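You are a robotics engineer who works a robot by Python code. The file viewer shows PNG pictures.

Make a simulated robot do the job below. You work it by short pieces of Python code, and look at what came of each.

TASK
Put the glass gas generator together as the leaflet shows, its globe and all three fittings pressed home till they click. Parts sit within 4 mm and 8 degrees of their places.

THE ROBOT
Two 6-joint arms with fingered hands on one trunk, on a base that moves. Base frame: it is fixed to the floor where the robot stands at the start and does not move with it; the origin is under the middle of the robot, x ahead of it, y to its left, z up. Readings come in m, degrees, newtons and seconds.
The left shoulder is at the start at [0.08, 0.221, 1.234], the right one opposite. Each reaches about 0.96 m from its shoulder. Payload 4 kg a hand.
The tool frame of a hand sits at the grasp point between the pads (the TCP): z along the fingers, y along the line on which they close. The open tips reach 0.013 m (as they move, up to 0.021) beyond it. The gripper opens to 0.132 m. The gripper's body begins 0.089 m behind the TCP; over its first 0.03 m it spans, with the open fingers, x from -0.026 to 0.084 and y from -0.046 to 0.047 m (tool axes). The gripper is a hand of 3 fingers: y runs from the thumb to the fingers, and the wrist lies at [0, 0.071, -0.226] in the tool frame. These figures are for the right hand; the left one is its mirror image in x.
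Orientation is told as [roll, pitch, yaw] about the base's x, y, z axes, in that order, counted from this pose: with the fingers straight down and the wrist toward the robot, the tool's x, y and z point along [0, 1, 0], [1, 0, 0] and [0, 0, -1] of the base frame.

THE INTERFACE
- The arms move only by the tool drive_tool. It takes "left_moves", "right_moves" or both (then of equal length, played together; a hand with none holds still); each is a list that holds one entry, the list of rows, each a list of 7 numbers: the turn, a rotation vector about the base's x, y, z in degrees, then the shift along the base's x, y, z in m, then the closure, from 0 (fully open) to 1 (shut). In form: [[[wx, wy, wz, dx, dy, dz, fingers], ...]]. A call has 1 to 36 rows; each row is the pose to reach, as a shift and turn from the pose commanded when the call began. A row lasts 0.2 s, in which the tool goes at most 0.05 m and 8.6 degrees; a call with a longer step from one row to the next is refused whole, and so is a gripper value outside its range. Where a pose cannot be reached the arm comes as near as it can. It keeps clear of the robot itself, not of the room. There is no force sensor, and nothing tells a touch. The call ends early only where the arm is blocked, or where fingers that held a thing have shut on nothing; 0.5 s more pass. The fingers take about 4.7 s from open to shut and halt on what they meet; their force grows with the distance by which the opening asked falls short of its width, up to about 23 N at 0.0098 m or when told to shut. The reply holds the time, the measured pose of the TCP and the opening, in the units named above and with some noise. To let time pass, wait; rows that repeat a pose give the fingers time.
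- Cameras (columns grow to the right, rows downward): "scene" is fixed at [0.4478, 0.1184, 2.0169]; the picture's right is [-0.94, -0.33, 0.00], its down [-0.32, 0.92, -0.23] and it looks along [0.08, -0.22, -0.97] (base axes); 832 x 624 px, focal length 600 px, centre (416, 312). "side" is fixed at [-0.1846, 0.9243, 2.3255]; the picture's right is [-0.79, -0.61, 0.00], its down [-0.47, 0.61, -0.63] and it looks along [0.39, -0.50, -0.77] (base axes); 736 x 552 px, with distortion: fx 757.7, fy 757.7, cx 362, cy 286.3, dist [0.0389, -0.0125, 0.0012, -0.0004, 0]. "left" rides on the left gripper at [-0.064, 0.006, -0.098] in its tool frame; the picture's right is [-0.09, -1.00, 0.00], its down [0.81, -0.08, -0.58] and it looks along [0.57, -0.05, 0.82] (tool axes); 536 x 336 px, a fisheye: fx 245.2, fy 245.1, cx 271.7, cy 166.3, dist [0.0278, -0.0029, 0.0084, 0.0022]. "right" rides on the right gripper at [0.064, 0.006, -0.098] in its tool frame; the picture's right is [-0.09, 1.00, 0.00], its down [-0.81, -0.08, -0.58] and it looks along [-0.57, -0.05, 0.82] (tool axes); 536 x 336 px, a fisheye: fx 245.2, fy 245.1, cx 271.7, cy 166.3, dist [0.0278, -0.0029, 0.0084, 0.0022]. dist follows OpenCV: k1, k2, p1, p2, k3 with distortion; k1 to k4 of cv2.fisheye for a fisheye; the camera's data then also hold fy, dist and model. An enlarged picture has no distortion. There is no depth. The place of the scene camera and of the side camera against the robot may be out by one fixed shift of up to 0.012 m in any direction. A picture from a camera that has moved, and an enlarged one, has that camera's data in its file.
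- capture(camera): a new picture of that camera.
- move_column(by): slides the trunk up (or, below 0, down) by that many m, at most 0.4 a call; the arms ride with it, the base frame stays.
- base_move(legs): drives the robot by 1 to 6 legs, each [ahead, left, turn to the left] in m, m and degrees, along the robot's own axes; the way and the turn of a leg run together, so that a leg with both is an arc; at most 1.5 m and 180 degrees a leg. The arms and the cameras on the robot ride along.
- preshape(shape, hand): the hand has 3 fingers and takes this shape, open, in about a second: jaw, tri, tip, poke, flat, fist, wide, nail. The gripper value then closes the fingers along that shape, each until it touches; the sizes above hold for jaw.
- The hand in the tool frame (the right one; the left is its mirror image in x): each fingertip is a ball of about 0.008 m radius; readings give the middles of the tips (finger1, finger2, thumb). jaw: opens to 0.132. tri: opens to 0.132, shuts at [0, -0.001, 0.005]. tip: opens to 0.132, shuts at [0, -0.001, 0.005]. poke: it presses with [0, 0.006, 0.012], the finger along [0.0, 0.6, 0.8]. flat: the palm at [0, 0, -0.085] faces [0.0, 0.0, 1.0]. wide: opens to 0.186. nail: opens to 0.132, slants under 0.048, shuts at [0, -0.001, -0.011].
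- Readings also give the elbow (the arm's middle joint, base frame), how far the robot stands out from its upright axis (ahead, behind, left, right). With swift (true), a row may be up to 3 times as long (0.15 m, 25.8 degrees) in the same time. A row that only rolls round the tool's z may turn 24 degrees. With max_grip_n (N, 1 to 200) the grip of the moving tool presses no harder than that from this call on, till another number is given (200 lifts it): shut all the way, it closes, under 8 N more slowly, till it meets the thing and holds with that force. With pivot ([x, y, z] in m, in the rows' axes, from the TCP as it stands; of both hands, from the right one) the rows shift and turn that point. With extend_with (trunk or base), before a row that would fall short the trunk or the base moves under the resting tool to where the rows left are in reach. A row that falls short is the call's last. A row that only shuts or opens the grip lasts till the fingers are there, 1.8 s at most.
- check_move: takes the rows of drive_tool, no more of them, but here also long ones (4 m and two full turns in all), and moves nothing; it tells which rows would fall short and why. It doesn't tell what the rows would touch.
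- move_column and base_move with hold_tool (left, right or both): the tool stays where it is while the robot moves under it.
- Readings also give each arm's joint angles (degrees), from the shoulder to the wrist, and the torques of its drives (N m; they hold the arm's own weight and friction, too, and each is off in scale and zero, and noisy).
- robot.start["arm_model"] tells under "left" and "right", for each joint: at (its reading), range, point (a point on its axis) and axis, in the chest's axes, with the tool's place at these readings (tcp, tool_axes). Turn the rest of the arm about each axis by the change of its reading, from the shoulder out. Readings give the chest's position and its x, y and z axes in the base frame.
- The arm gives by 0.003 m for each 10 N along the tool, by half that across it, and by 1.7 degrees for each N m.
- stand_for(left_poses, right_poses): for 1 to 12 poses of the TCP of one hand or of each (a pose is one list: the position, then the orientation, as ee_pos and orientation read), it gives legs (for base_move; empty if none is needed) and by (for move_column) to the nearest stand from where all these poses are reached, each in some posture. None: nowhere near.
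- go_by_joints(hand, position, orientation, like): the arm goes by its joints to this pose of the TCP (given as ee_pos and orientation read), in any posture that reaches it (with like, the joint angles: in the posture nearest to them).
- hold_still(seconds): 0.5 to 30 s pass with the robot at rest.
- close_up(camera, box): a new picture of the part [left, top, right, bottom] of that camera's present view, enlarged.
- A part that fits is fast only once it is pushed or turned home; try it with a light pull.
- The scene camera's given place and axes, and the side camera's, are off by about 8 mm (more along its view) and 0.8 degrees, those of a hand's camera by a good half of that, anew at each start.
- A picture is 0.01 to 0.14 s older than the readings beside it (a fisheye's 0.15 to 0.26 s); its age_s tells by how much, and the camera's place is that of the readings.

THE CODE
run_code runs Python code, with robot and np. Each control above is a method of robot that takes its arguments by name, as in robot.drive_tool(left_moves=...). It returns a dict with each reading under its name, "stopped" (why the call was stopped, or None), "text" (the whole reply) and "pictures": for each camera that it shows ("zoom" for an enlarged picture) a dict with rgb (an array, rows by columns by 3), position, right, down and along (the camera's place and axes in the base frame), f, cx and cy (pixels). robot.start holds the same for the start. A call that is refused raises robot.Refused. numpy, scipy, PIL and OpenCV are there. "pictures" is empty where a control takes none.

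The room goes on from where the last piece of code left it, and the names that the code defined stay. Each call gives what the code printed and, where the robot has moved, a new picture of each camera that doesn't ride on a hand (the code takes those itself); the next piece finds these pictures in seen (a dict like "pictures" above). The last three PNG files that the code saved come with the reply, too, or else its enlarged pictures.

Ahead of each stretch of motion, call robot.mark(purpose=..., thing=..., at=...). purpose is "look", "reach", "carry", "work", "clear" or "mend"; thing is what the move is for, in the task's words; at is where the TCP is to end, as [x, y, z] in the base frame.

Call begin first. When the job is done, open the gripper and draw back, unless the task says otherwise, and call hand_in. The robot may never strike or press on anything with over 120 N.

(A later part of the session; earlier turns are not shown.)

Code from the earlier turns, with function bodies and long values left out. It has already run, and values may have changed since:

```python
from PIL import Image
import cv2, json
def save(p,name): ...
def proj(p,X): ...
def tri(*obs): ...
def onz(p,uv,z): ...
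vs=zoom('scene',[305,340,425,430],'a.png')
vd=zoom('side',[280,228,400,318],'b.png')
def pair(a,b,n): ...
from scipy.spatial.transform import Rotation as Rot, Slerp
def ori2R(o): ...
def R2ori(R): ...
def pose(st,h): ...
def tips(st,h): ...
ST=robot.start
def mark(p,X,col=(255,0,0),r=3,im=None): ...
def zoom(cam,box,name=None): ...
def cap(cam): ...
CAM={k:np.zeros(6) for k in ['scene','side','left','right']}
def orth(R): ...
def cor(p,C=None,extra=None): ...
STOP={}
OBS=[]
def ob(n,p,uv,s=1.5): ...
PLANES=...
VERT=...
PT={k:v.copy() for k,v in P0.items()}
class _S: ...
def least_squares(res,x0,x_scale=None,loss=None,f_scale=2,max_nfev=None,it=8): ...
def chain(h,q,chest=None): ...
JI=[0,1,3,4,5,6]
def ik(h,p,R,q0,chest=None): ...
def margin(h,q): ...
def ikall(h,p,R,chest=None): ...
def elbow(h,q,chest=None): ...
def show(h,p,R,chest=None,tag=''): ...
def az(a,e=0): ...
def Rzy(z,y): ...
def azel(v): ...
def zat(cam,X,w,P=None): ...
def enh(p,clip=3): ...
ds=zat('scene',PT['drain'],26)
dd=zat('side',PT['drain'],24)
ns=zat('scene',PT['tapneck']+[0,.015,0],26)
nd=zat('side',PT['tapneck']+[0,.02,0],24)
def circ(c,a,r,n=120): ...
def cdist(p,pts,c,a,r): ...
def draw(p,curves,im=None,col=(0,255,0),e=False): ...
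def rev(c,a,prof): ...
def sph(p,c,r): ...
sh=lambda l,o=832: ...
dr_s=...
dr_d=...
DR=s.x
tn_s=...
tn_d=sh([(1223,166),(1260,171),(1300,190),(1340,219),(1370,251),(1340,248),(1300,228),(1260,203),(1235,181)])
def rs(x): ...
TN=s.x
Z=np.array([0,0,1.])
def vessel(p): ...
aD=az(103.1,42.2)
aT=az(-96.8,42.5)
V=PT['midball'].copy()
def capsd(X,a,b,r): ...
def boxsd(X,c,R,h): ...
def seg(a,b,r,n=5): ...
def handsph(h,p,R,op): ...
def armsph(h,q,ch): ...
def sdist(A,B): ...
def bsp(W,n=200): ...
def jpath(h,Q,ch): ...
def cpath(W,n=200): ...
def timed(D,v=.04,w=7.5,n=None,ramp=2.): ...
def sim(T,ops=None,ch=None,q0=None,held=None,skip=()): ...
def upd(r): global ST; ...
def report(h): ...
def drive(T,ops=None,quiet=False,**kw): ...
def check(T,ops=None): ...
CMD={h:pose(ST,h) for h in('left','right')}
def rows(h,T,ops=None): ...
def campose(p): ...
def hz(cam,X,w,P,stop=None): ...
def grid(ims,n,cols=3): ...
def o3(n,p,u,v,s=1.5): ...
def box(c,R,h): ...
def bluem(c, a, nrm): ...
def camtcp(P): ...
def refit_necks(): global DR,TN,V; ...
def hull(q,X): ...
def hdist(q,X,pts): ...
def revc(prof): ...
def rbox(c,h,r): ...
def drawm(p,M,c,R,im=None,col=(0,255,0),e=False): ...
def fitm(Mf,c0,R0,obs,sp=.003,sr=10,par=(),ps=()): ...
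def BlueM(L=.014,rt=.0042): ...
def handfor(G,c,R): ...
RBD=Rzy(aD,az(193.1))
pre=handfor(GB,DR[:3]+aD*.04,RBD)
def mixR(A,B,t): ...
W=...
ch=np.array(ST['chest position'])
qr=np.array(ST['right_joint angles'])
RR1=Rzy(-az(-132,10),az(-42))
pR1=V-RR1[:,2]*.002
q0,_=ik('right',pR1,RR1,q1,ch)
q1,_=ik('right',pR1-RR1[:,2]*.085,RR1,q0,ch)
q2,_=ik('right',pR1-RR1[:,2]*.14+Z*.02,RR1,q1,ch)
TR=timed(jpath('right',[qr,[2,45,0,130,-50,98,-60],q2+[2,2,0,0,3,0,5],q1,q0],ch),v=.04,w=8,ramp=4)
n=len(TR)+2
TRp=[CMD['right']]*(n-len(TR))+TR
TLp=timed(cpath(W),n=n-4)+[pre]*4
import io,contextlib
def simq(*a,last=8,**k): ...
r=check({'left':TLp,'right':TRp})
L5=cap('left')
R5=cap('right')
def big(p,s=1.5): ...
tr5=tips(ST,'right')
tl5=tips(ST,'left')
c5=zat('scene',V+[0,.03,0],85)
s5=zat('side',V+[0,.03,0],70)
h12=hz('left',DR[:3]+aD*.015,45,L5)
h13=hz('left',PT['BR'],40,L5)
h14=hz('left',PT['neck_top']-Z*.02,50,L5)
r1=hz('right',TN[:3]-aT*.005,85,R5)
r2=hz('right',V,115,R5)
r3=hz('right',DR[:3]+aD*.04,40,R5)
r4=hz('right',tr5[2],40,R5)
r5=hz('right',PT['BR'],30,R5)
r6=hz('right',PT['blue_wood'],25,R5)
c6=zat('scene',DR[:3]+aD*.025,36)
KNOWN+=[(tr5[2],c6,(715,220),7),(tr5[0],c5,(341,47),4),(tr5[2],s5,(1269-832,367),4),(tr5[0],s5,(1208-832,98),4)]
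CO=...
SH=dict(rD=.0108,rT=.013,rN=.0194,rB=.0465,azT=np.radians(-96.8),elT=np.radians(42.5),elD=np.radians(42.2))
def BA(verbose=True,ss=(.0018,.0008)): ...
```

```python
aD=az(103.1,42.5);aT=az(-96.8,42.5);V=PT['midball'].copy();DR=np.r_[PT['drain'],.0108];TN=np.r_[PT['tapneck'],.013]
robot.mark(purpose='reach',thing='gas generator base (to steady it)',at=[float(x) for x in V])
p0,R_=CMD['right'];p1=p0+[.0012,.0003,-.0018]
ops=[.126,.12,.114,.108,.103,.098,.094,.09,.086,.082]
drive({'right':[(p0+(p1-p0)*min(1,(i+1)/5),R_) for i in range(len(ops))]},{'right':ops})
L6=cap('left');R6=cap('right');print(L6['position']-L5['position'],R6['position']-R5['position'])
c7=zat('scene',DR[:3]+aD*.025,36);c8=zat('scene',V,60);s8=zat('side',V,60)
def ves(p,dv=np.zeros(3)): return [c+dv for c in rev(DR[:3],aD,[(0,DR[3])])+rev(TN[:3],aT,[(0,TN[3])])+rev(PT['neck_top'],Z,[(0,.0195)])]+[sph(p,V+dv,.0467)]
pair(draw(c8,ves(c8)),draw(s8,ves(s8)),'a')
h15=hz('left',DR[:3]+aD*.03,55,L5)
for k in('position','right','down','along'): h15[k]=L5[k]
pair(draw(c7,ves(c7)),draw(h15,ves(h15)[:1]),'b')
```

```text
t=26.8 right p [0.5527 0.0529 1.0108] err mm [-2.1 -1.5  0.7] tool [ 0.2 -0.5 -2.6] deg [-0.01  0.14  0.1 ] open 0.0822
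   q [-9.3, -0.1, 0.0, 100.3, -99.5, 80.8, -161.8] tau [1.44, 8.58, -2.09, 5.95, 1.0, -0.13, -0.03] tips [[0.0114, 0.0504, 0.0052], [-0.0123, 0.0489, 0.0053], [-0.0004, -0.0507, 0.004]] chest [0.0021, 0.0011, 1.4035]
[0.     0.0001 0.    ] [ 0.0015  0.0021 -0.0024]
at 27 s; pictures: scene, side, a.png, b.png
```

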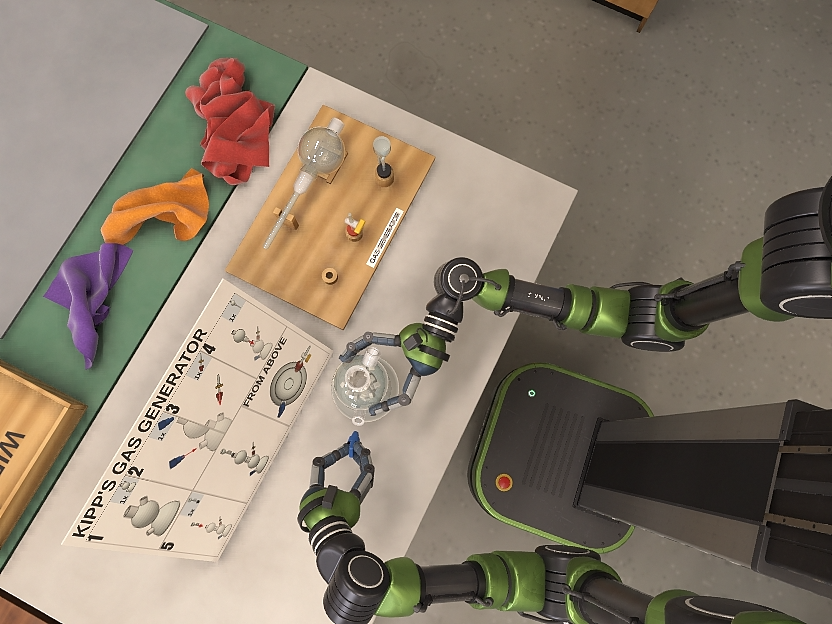

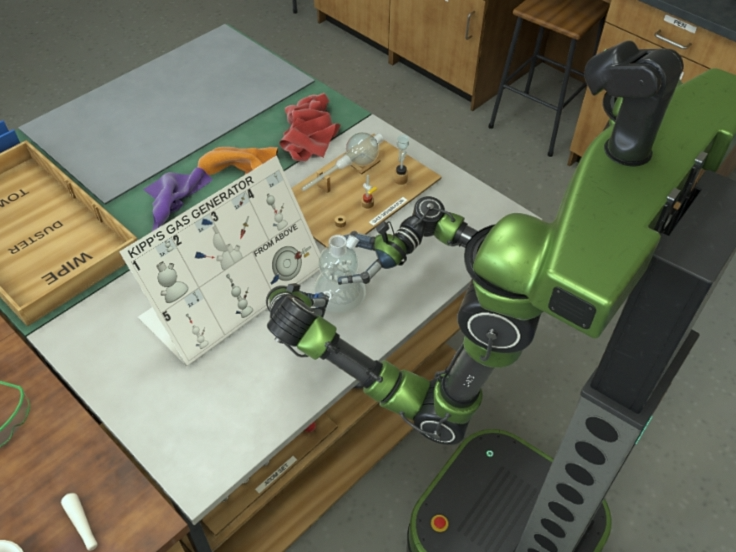

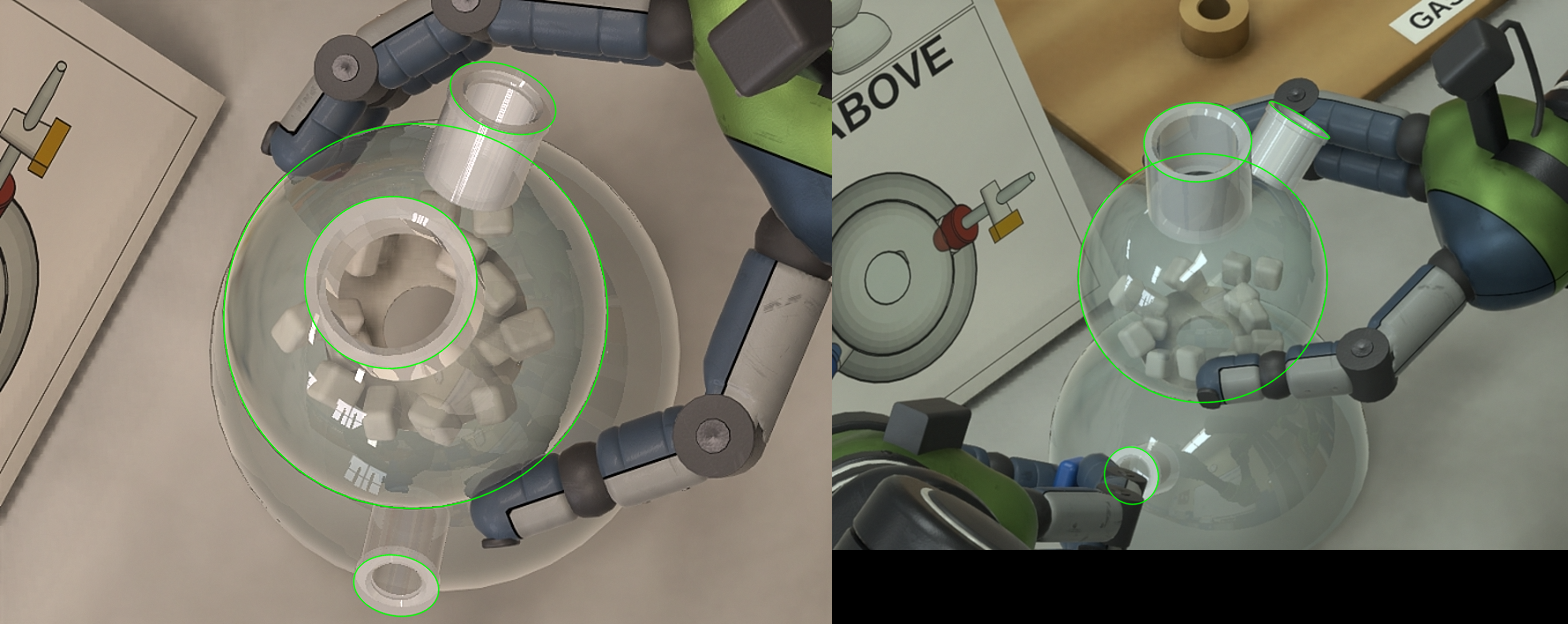

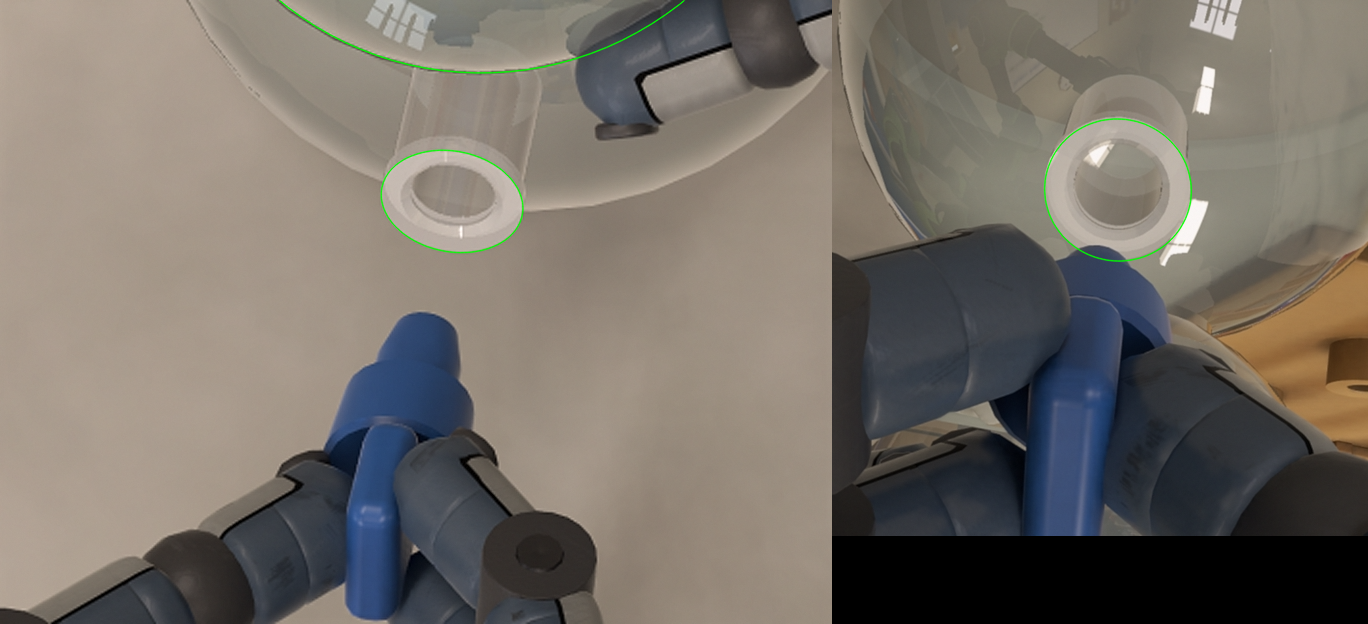

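```python
drive({'right':[CMD['right']]},{'right':[.072]})
c8=zat('scene',V,60);s8=zat('side',V,60)
pair(draw(c8,ves(c8)),draw(s8,ves(s8)),'a')
R6=cap('right');Image.fromarray(big(R6,2)).save('b.png')
```

```text
t=27.8 right p [0.5525 0.0533 1.0108] err mm [-2.3 -1.1  0.7] tool [ 0.3 -1.  -2.5] deg [0.06 0.22 0.  ] open 0.0794
   q [-9.4, -0.2, 0.0, 100.3, -99.6, 80.7, -161.8] tau [1.7, 8.39, -1.77, 6.63, 1.03, -0.29, 0.01] tips [[0.0118, 0.0477, 0.0053], [-0.012, 0.0481, 0.005], [-0.0006, -0.049, 0.0032]] chest [0.002, 0.0013, 1.4035]
at 28 s; pictures: scene, side, a.png, b.png
```

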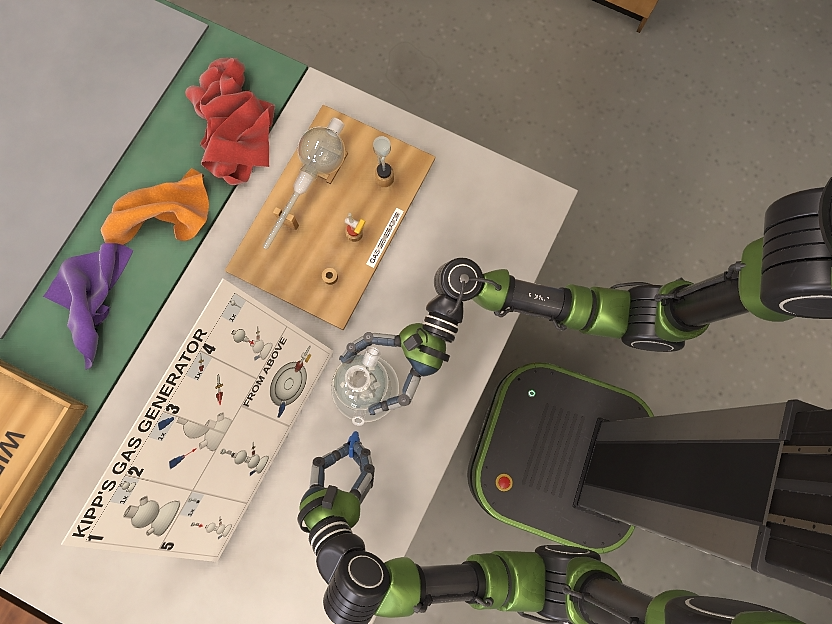

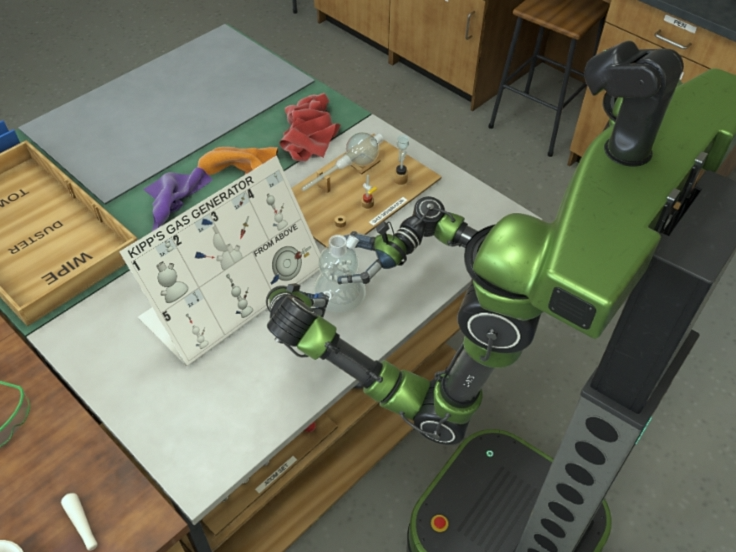

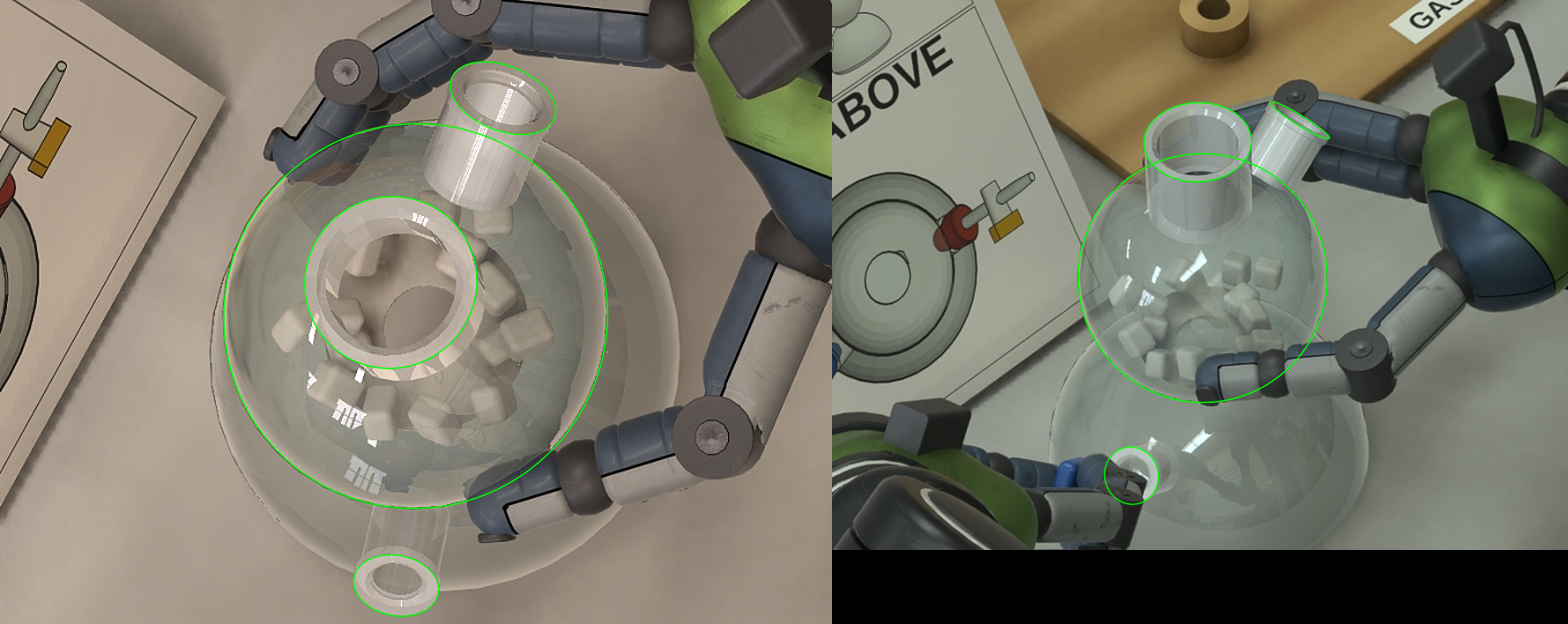

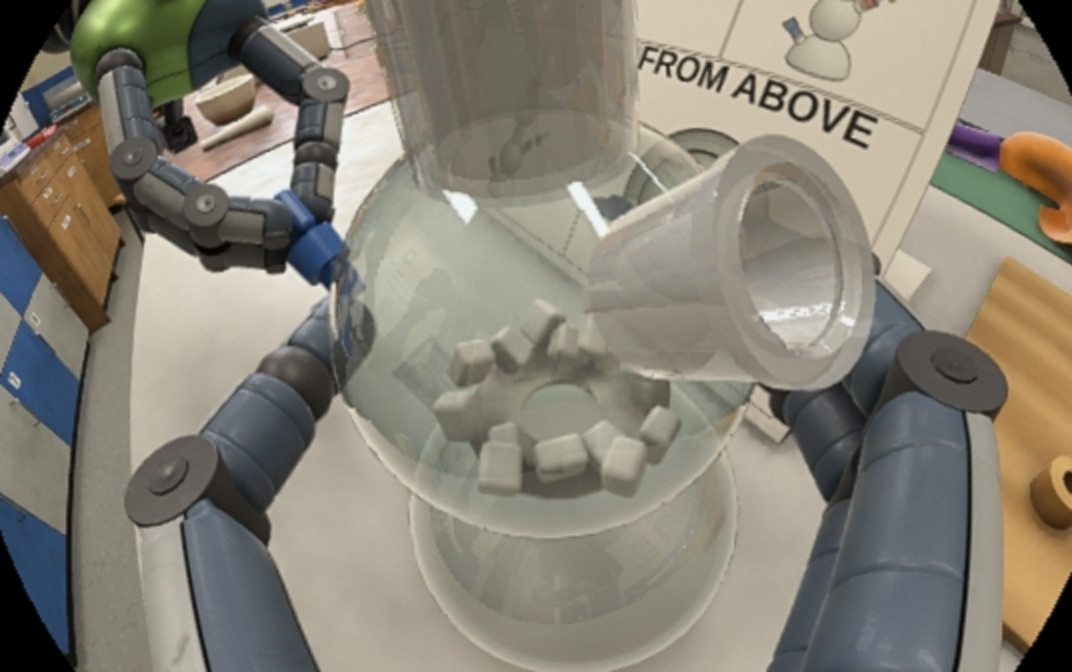

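```python
def BlueM(L=.014,rt=.0042,rp=.0057,lt=.006):
    return {'tab':rbox([0,0,.022],[.0117,.0039,.0103],.0025),'cap':revc([(0,.0093),(.0125,.0106)]),'rim':revc([(.0125,.0106)]),'plug':revc([(0,rp),(-L+lt,rp),(-L,rt)])}
obsB=[(c7,'tab',[(346,540),(346,600),(360,617),(385,620),(398,605),(402,560),(349,500),(368,432)]),(c7,'cap',[(325,448),(343,390),(358,370),(378,362),(461,382),(473,405)]),(c7,'plug',[(382,350),(396,322),(420,312),(445,317),(458,335),(461,365)]),
(h15,'tab',sh([(1122,320),(1118,390),(1105,490),(1100,535),(1024,530),(1027,440),(1030,390)])),(h15,'cap',sh([(1169,322),(1160,290),(1135,268),(993,405),(1005,430),(1022,446)])),(h15,'plug',sh([(1095,245),(1075,250),(1115,251),(1128,263)])),
(r3,'tab',sh([(1159,78),(1175,60),(1200,55),(1225,68),(1270,116),(1310,165)],1072),3),(r3,'cap',sh([(1227,275),(1270,318),(1310,351),(1345,168),(1385,207),(1425,255)],1072),3),(r3,'plug',sh([(1345,349),(1370,375),(1420,407),(1450,388),(1477,360),(1450,315),(1420,283)],1072),3)]
c,R,M=fitm(BlueM,DR[:3]+aD*.042,RBD,obsB,sp=.004,sr=6,par=[.014,.0042,.0057,.006],ps=[.003,.001,.001,.002])
grid([drawm(c7,M,c,R)[88:624,150:686],drawm(h15,M,c,R),drawm(r3,M,c,R)],'a')
RBD=Rzy(aD,az(193.1));MB=M
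print('in neck frame mm',RBD.T@(c-DR[:3])*1000,'rot',np.degrees(Rot.from_matrix(RBD.T@R).as_rotvec()))
```

```text
fit c [0.5332 0.1466 0.994 ] axis [101.9  42.5] par [0.0134 0.0049 0.0061 0.0059] rms 1.02 sd mm [0.05 0.1  0.09] deg [0.4 0.3 0.3]
a cell 536 536
in neck frame mm [-1.2118  0.3399 41.9184] rot [ 0.8504 -0.0287  0.3859]
at 28 s; pictures: a.png
```

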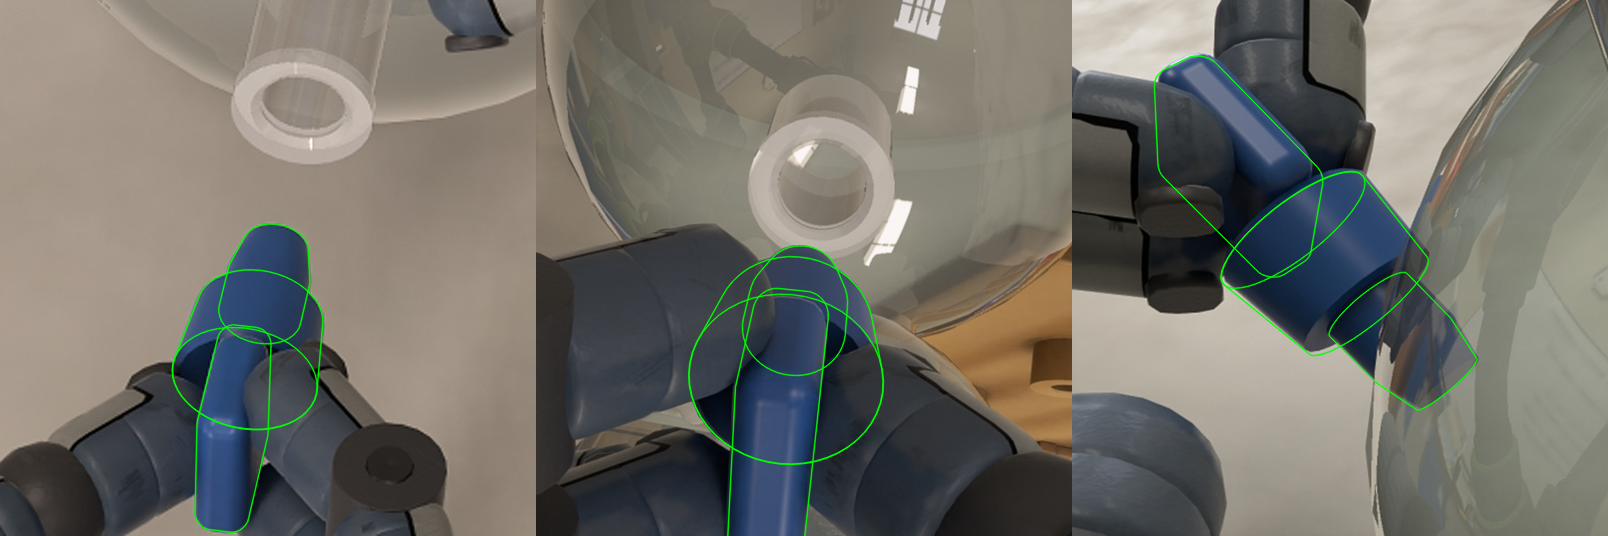

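```python
def grasp_of(h,c,R):
    pc,Rc=CMD[h];return (Rc.T@(c-pc),Rc.T@R)
GB=grasp_of('left',c,R)
def bl(s,d=np.zeros(3)): return handfor(GB,DR[:3]+aD*s+d,RBD)
robot.mark(purpose='carry',thing='blue stopper',at=[float(x) for x in bl(.009)[0]])
drive({'left':[bl(s) for s in(.037,.029,.021,.015,.011,.009)]})
def lookB(s):
    global Lx,cx,hx,rx
    Lx=cap('left');Rx=cap('right')
    cx=zat('scene',DR[:3]+aD*.005,30);hx=hz('left',DR[:3]+aD*(s+.005),55,Lx);rx=hz('right',DR[:3]+aD*.01,40,Rx)
    cc=DR[:3]+aD*s
    ims=[draw(p,ves(p)[:1],im=drawm(p,{k:MB[k] for k in('tab','cap')},cc,RBD),col=(255,0,0)) for p in(cx,hx,rx)]
    ims[0]=ims[0][50:586,150:686]
    grid(ims+[cx['rgb'][50:586,150:686],hx,rx],'a')
lookB(.009)
```

```text
t=29.5 left p [0.5352 0.1457 0.9881] err mm [-0.6  1.9  1.6] tool [-0.2  0.4 -2.5] deg [-0.25  0.19  0.2 ] open 0.0045
   q [12.4, 1.6, 0.0, 113.8, 40.1, -72.8, -162.3] tau [-0.56, 10.12, -0.28, 7.18, 0.49, 0.64, 0.14] tips [[-0.0128, 0.011, 0.0045], [0.0129, 0.0096, 0.005], [0.0003, -0.0088, 0.0036]] chest [0.0019, 0.0013, 1.4035]
a cell 536 536
at 30 s; pictures: scene, side, a.png
```

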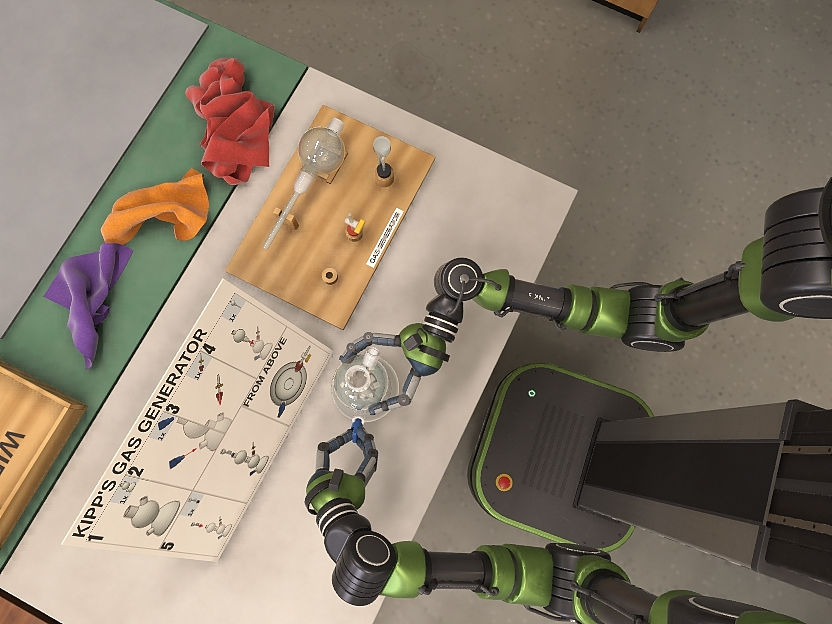

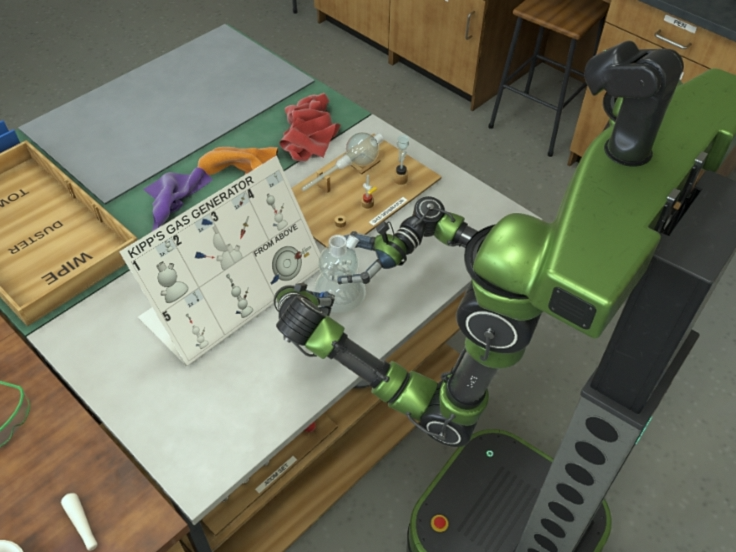

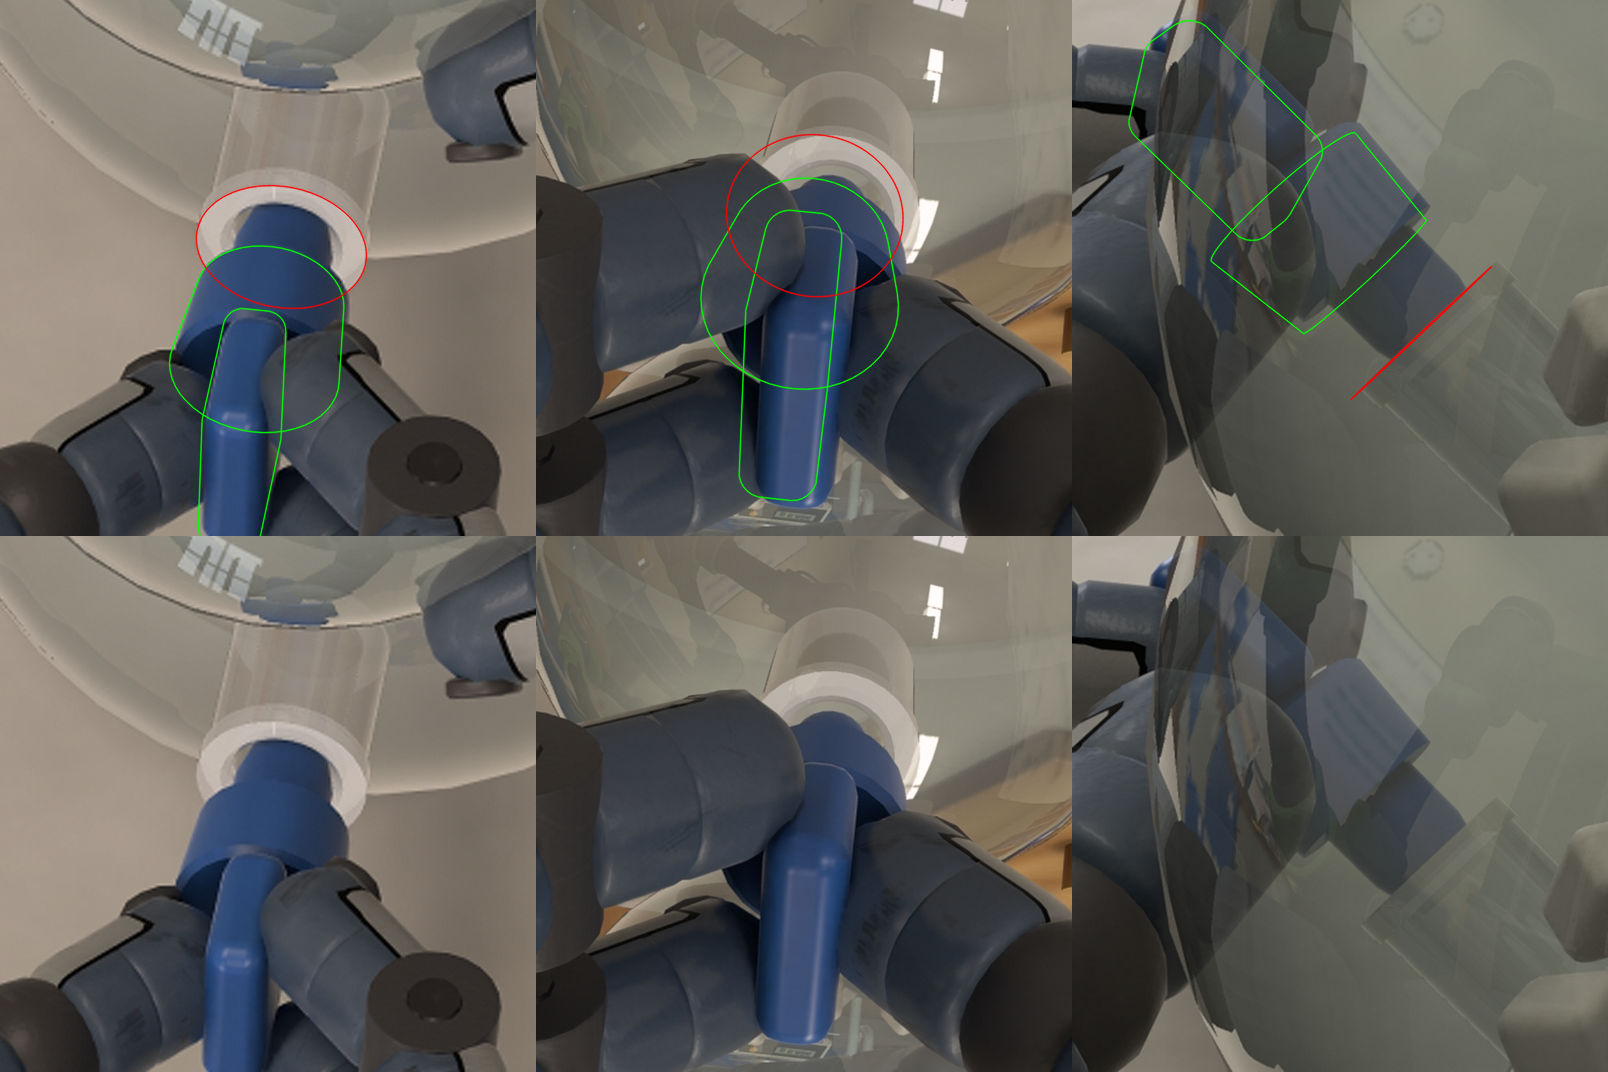

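```python
def force(h,tau0,st=None):
    st=ST if st is None else st
    q=np.array(st[h+'_joint angles']);p,R,P,A=chain(h,q)
    J=np.array([np.cross(A[i],p-P[i]) for i in JI]);d=(np.array(st[h+'_joint torques'])-np.array(tau0))[JI]
    w=1/np.array([.3,.5,.3,.08,.1,.06])
    return np.linalg.lstsq(J*w[:,None],d*w,rcond=None)[0]
tauL=ST['left_joint torques'];tauR=ST['right_joint torques']
robot.mark(purpose='work',thing='blue stopper',at=[float(x) for x in bl(0)[0]])
drive({'left':[bl(s) for s in(.006,.003,.0,-.002,-.004,-.0055)]})
print('F left',force('left',tauL),'along',force('left',tauL)@aD,'F right',force('right',tauR));report('right')
lookB(0)
```

```text
t=30.9 left p [0.5372 0.1371 0.9809] err mm [-1.   3.7  4.2] tool [ 0.5  0.6 -5.7] deg [-0.11 -0.1   0.29] open 0.0055
   q [11.1, 1.2, 0.0, 112.8, 39.6, -70.9, -162.2] tau [-3.57, 7.83, -0.26, 5.32, 0.71, 0.2, 0.21] tips [[-0.0126, 0.0085, 0.0042], [0.0122, 0.0094, 0.0039], [-0.0002, -0.0098, 0.0033]] chest [0.0033, 0.0021, 1.4035]
F left [ 1.245  -6.5196 -5.2628] along -8.445176118497871 F right [-2.6654  1.5746  1.1108]
t=30.9 right p [0.5526 0.0526 1.0109] err mm [-2.2 -1.8  0.8] tool [ 0.3 -0.4 -2.9] deg [0.06 0.22 0.  ] open 0.0794
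   q [-9.2, -0.1, 0.0, 100.2, -99.5, 80.8, -161.9] tau [0.51, 8.78, -2.08, 6.43, 1.42, 0.34, -0.17] tips [[0.0117, 0.0481, 0.0042], [-0.0121, 0.0489, 0.0052], [-0.0006, -0.049, 0.0032]] chest [0.0033, 0.0021, 1.4035]
a cell 536 536
at 31 s; pictures: scene, side, a.png
```

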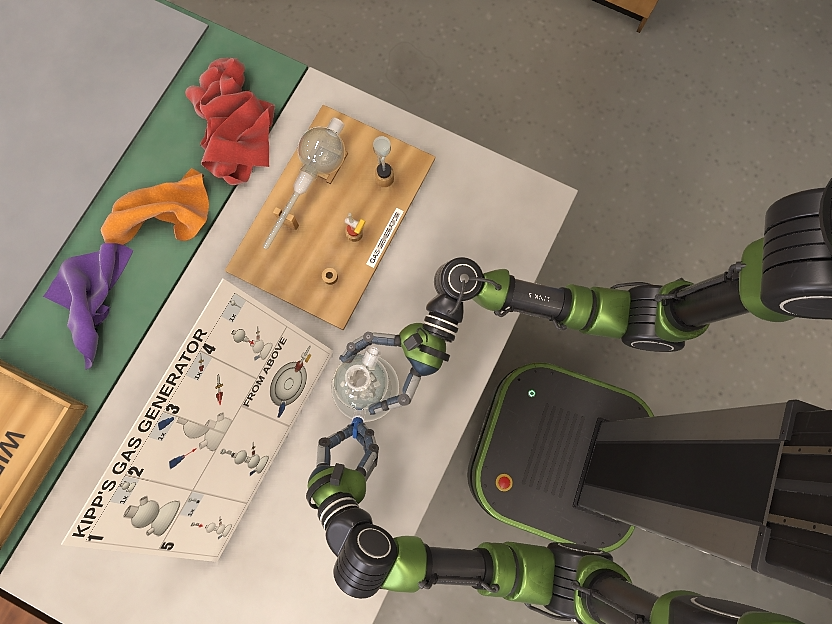

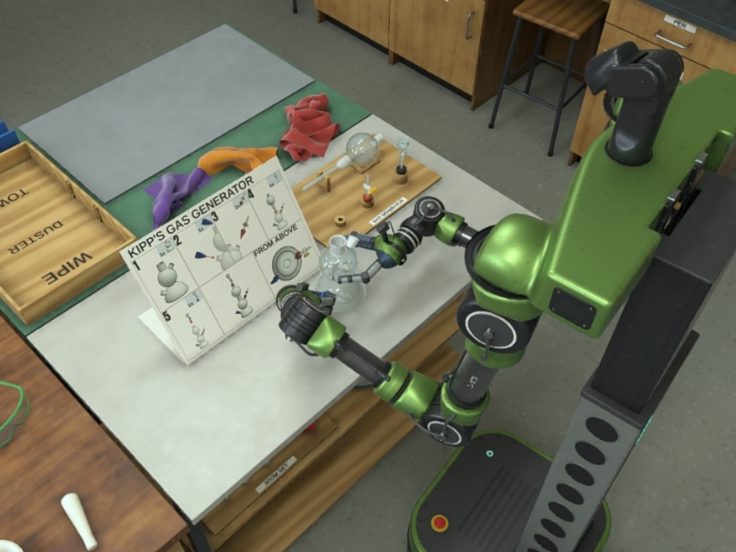

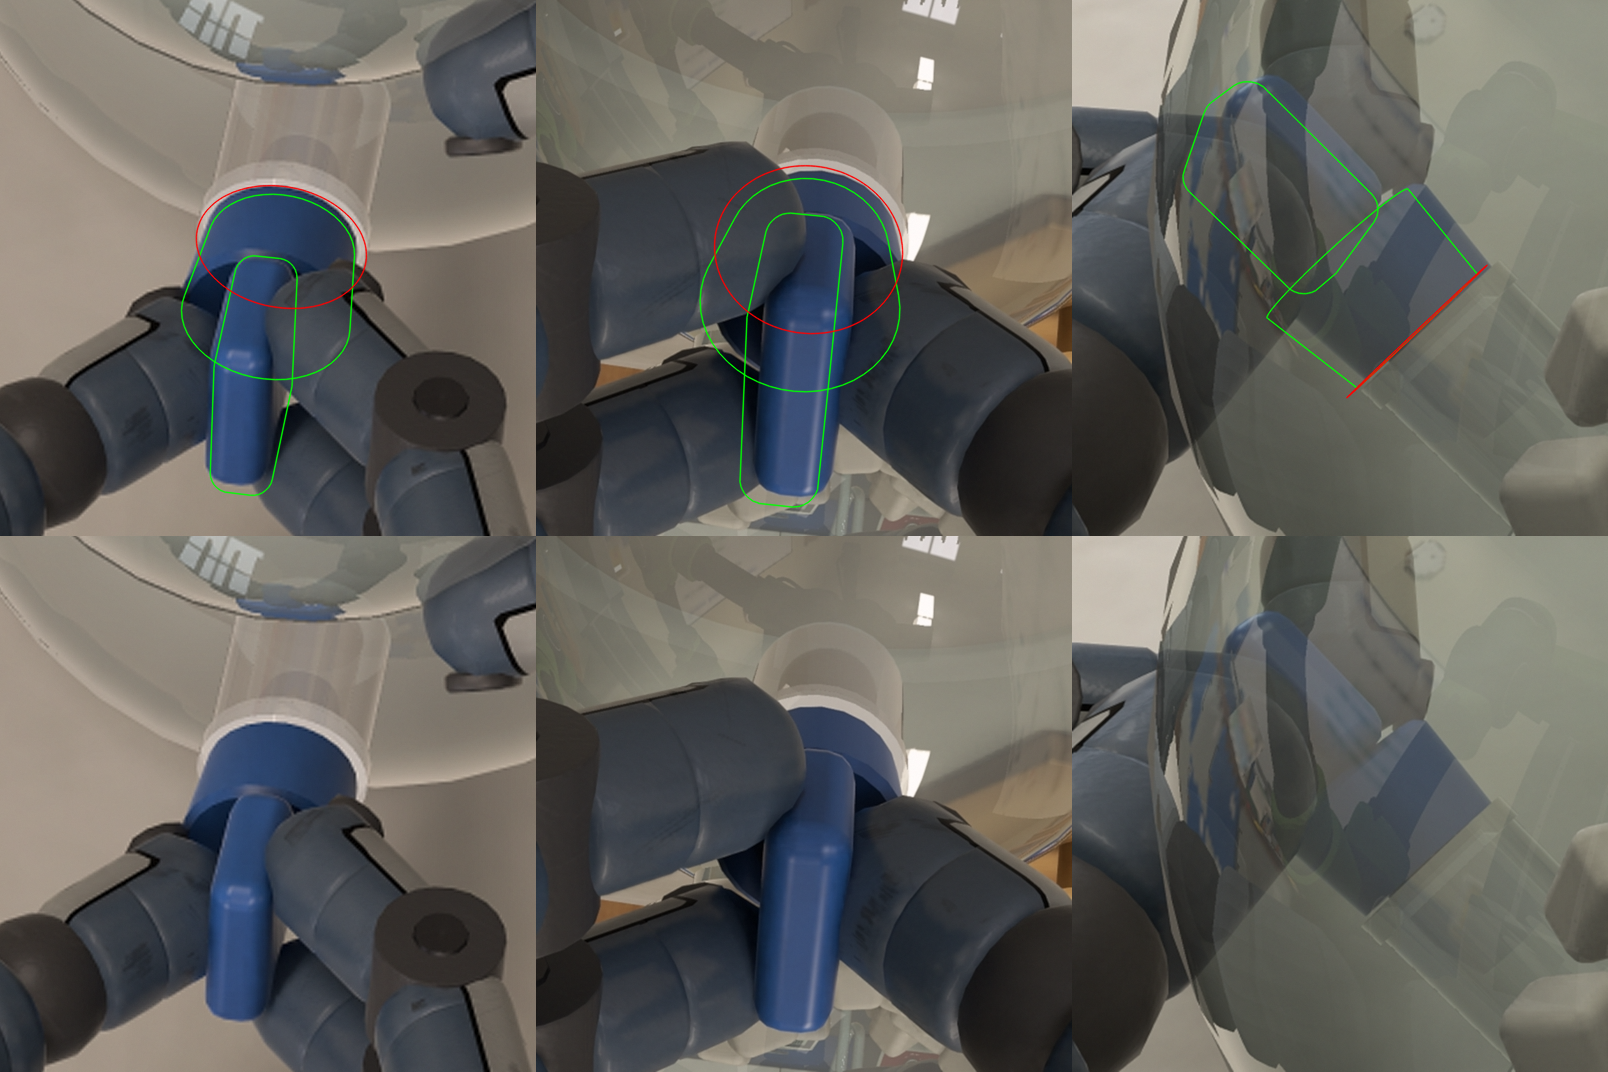

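```python
robot.mark(purpose='work',thing='blue stopper (light pull)',at=[float(x) for x in bl(.002)[0]])
drive({'left':[bl(s) for s in(-.002,.0005,.002)]})
print('F left',force('left',tauL),'along',force('left',tauL)@aD,'F right',force('right',tauR))
lookB(0)
```

```text
t=31.7 left p [0.5369 0.1376 0.9814] err mm [-0.  -1.2 -0.4] tool [0.5 0.2 1.1] deg [-0.14  0.1   0.1 ] open 0.0055
   q [11.4, 1.3, 0.0, 113.0, 39.7, -71.4, -162.2] tau [1.18, 11.2, -0.19, 8.71, 0.7, 0.66, 0.23] tips [[-0.0126, 0.0085, 0.0042], [0.0122, 0.0094, 0.0039], [-0.0002, -0.0098, 0.0033]] chest [0.0033, -0.0005, 1.4034]
F left [-2.5424  3.7722  4.753 ] along 6.344717469357831 F right [ 0.4022  1.3799 -0.6444]
a cell 536 536
at 32 s; pictures: scene, side, a.png
```

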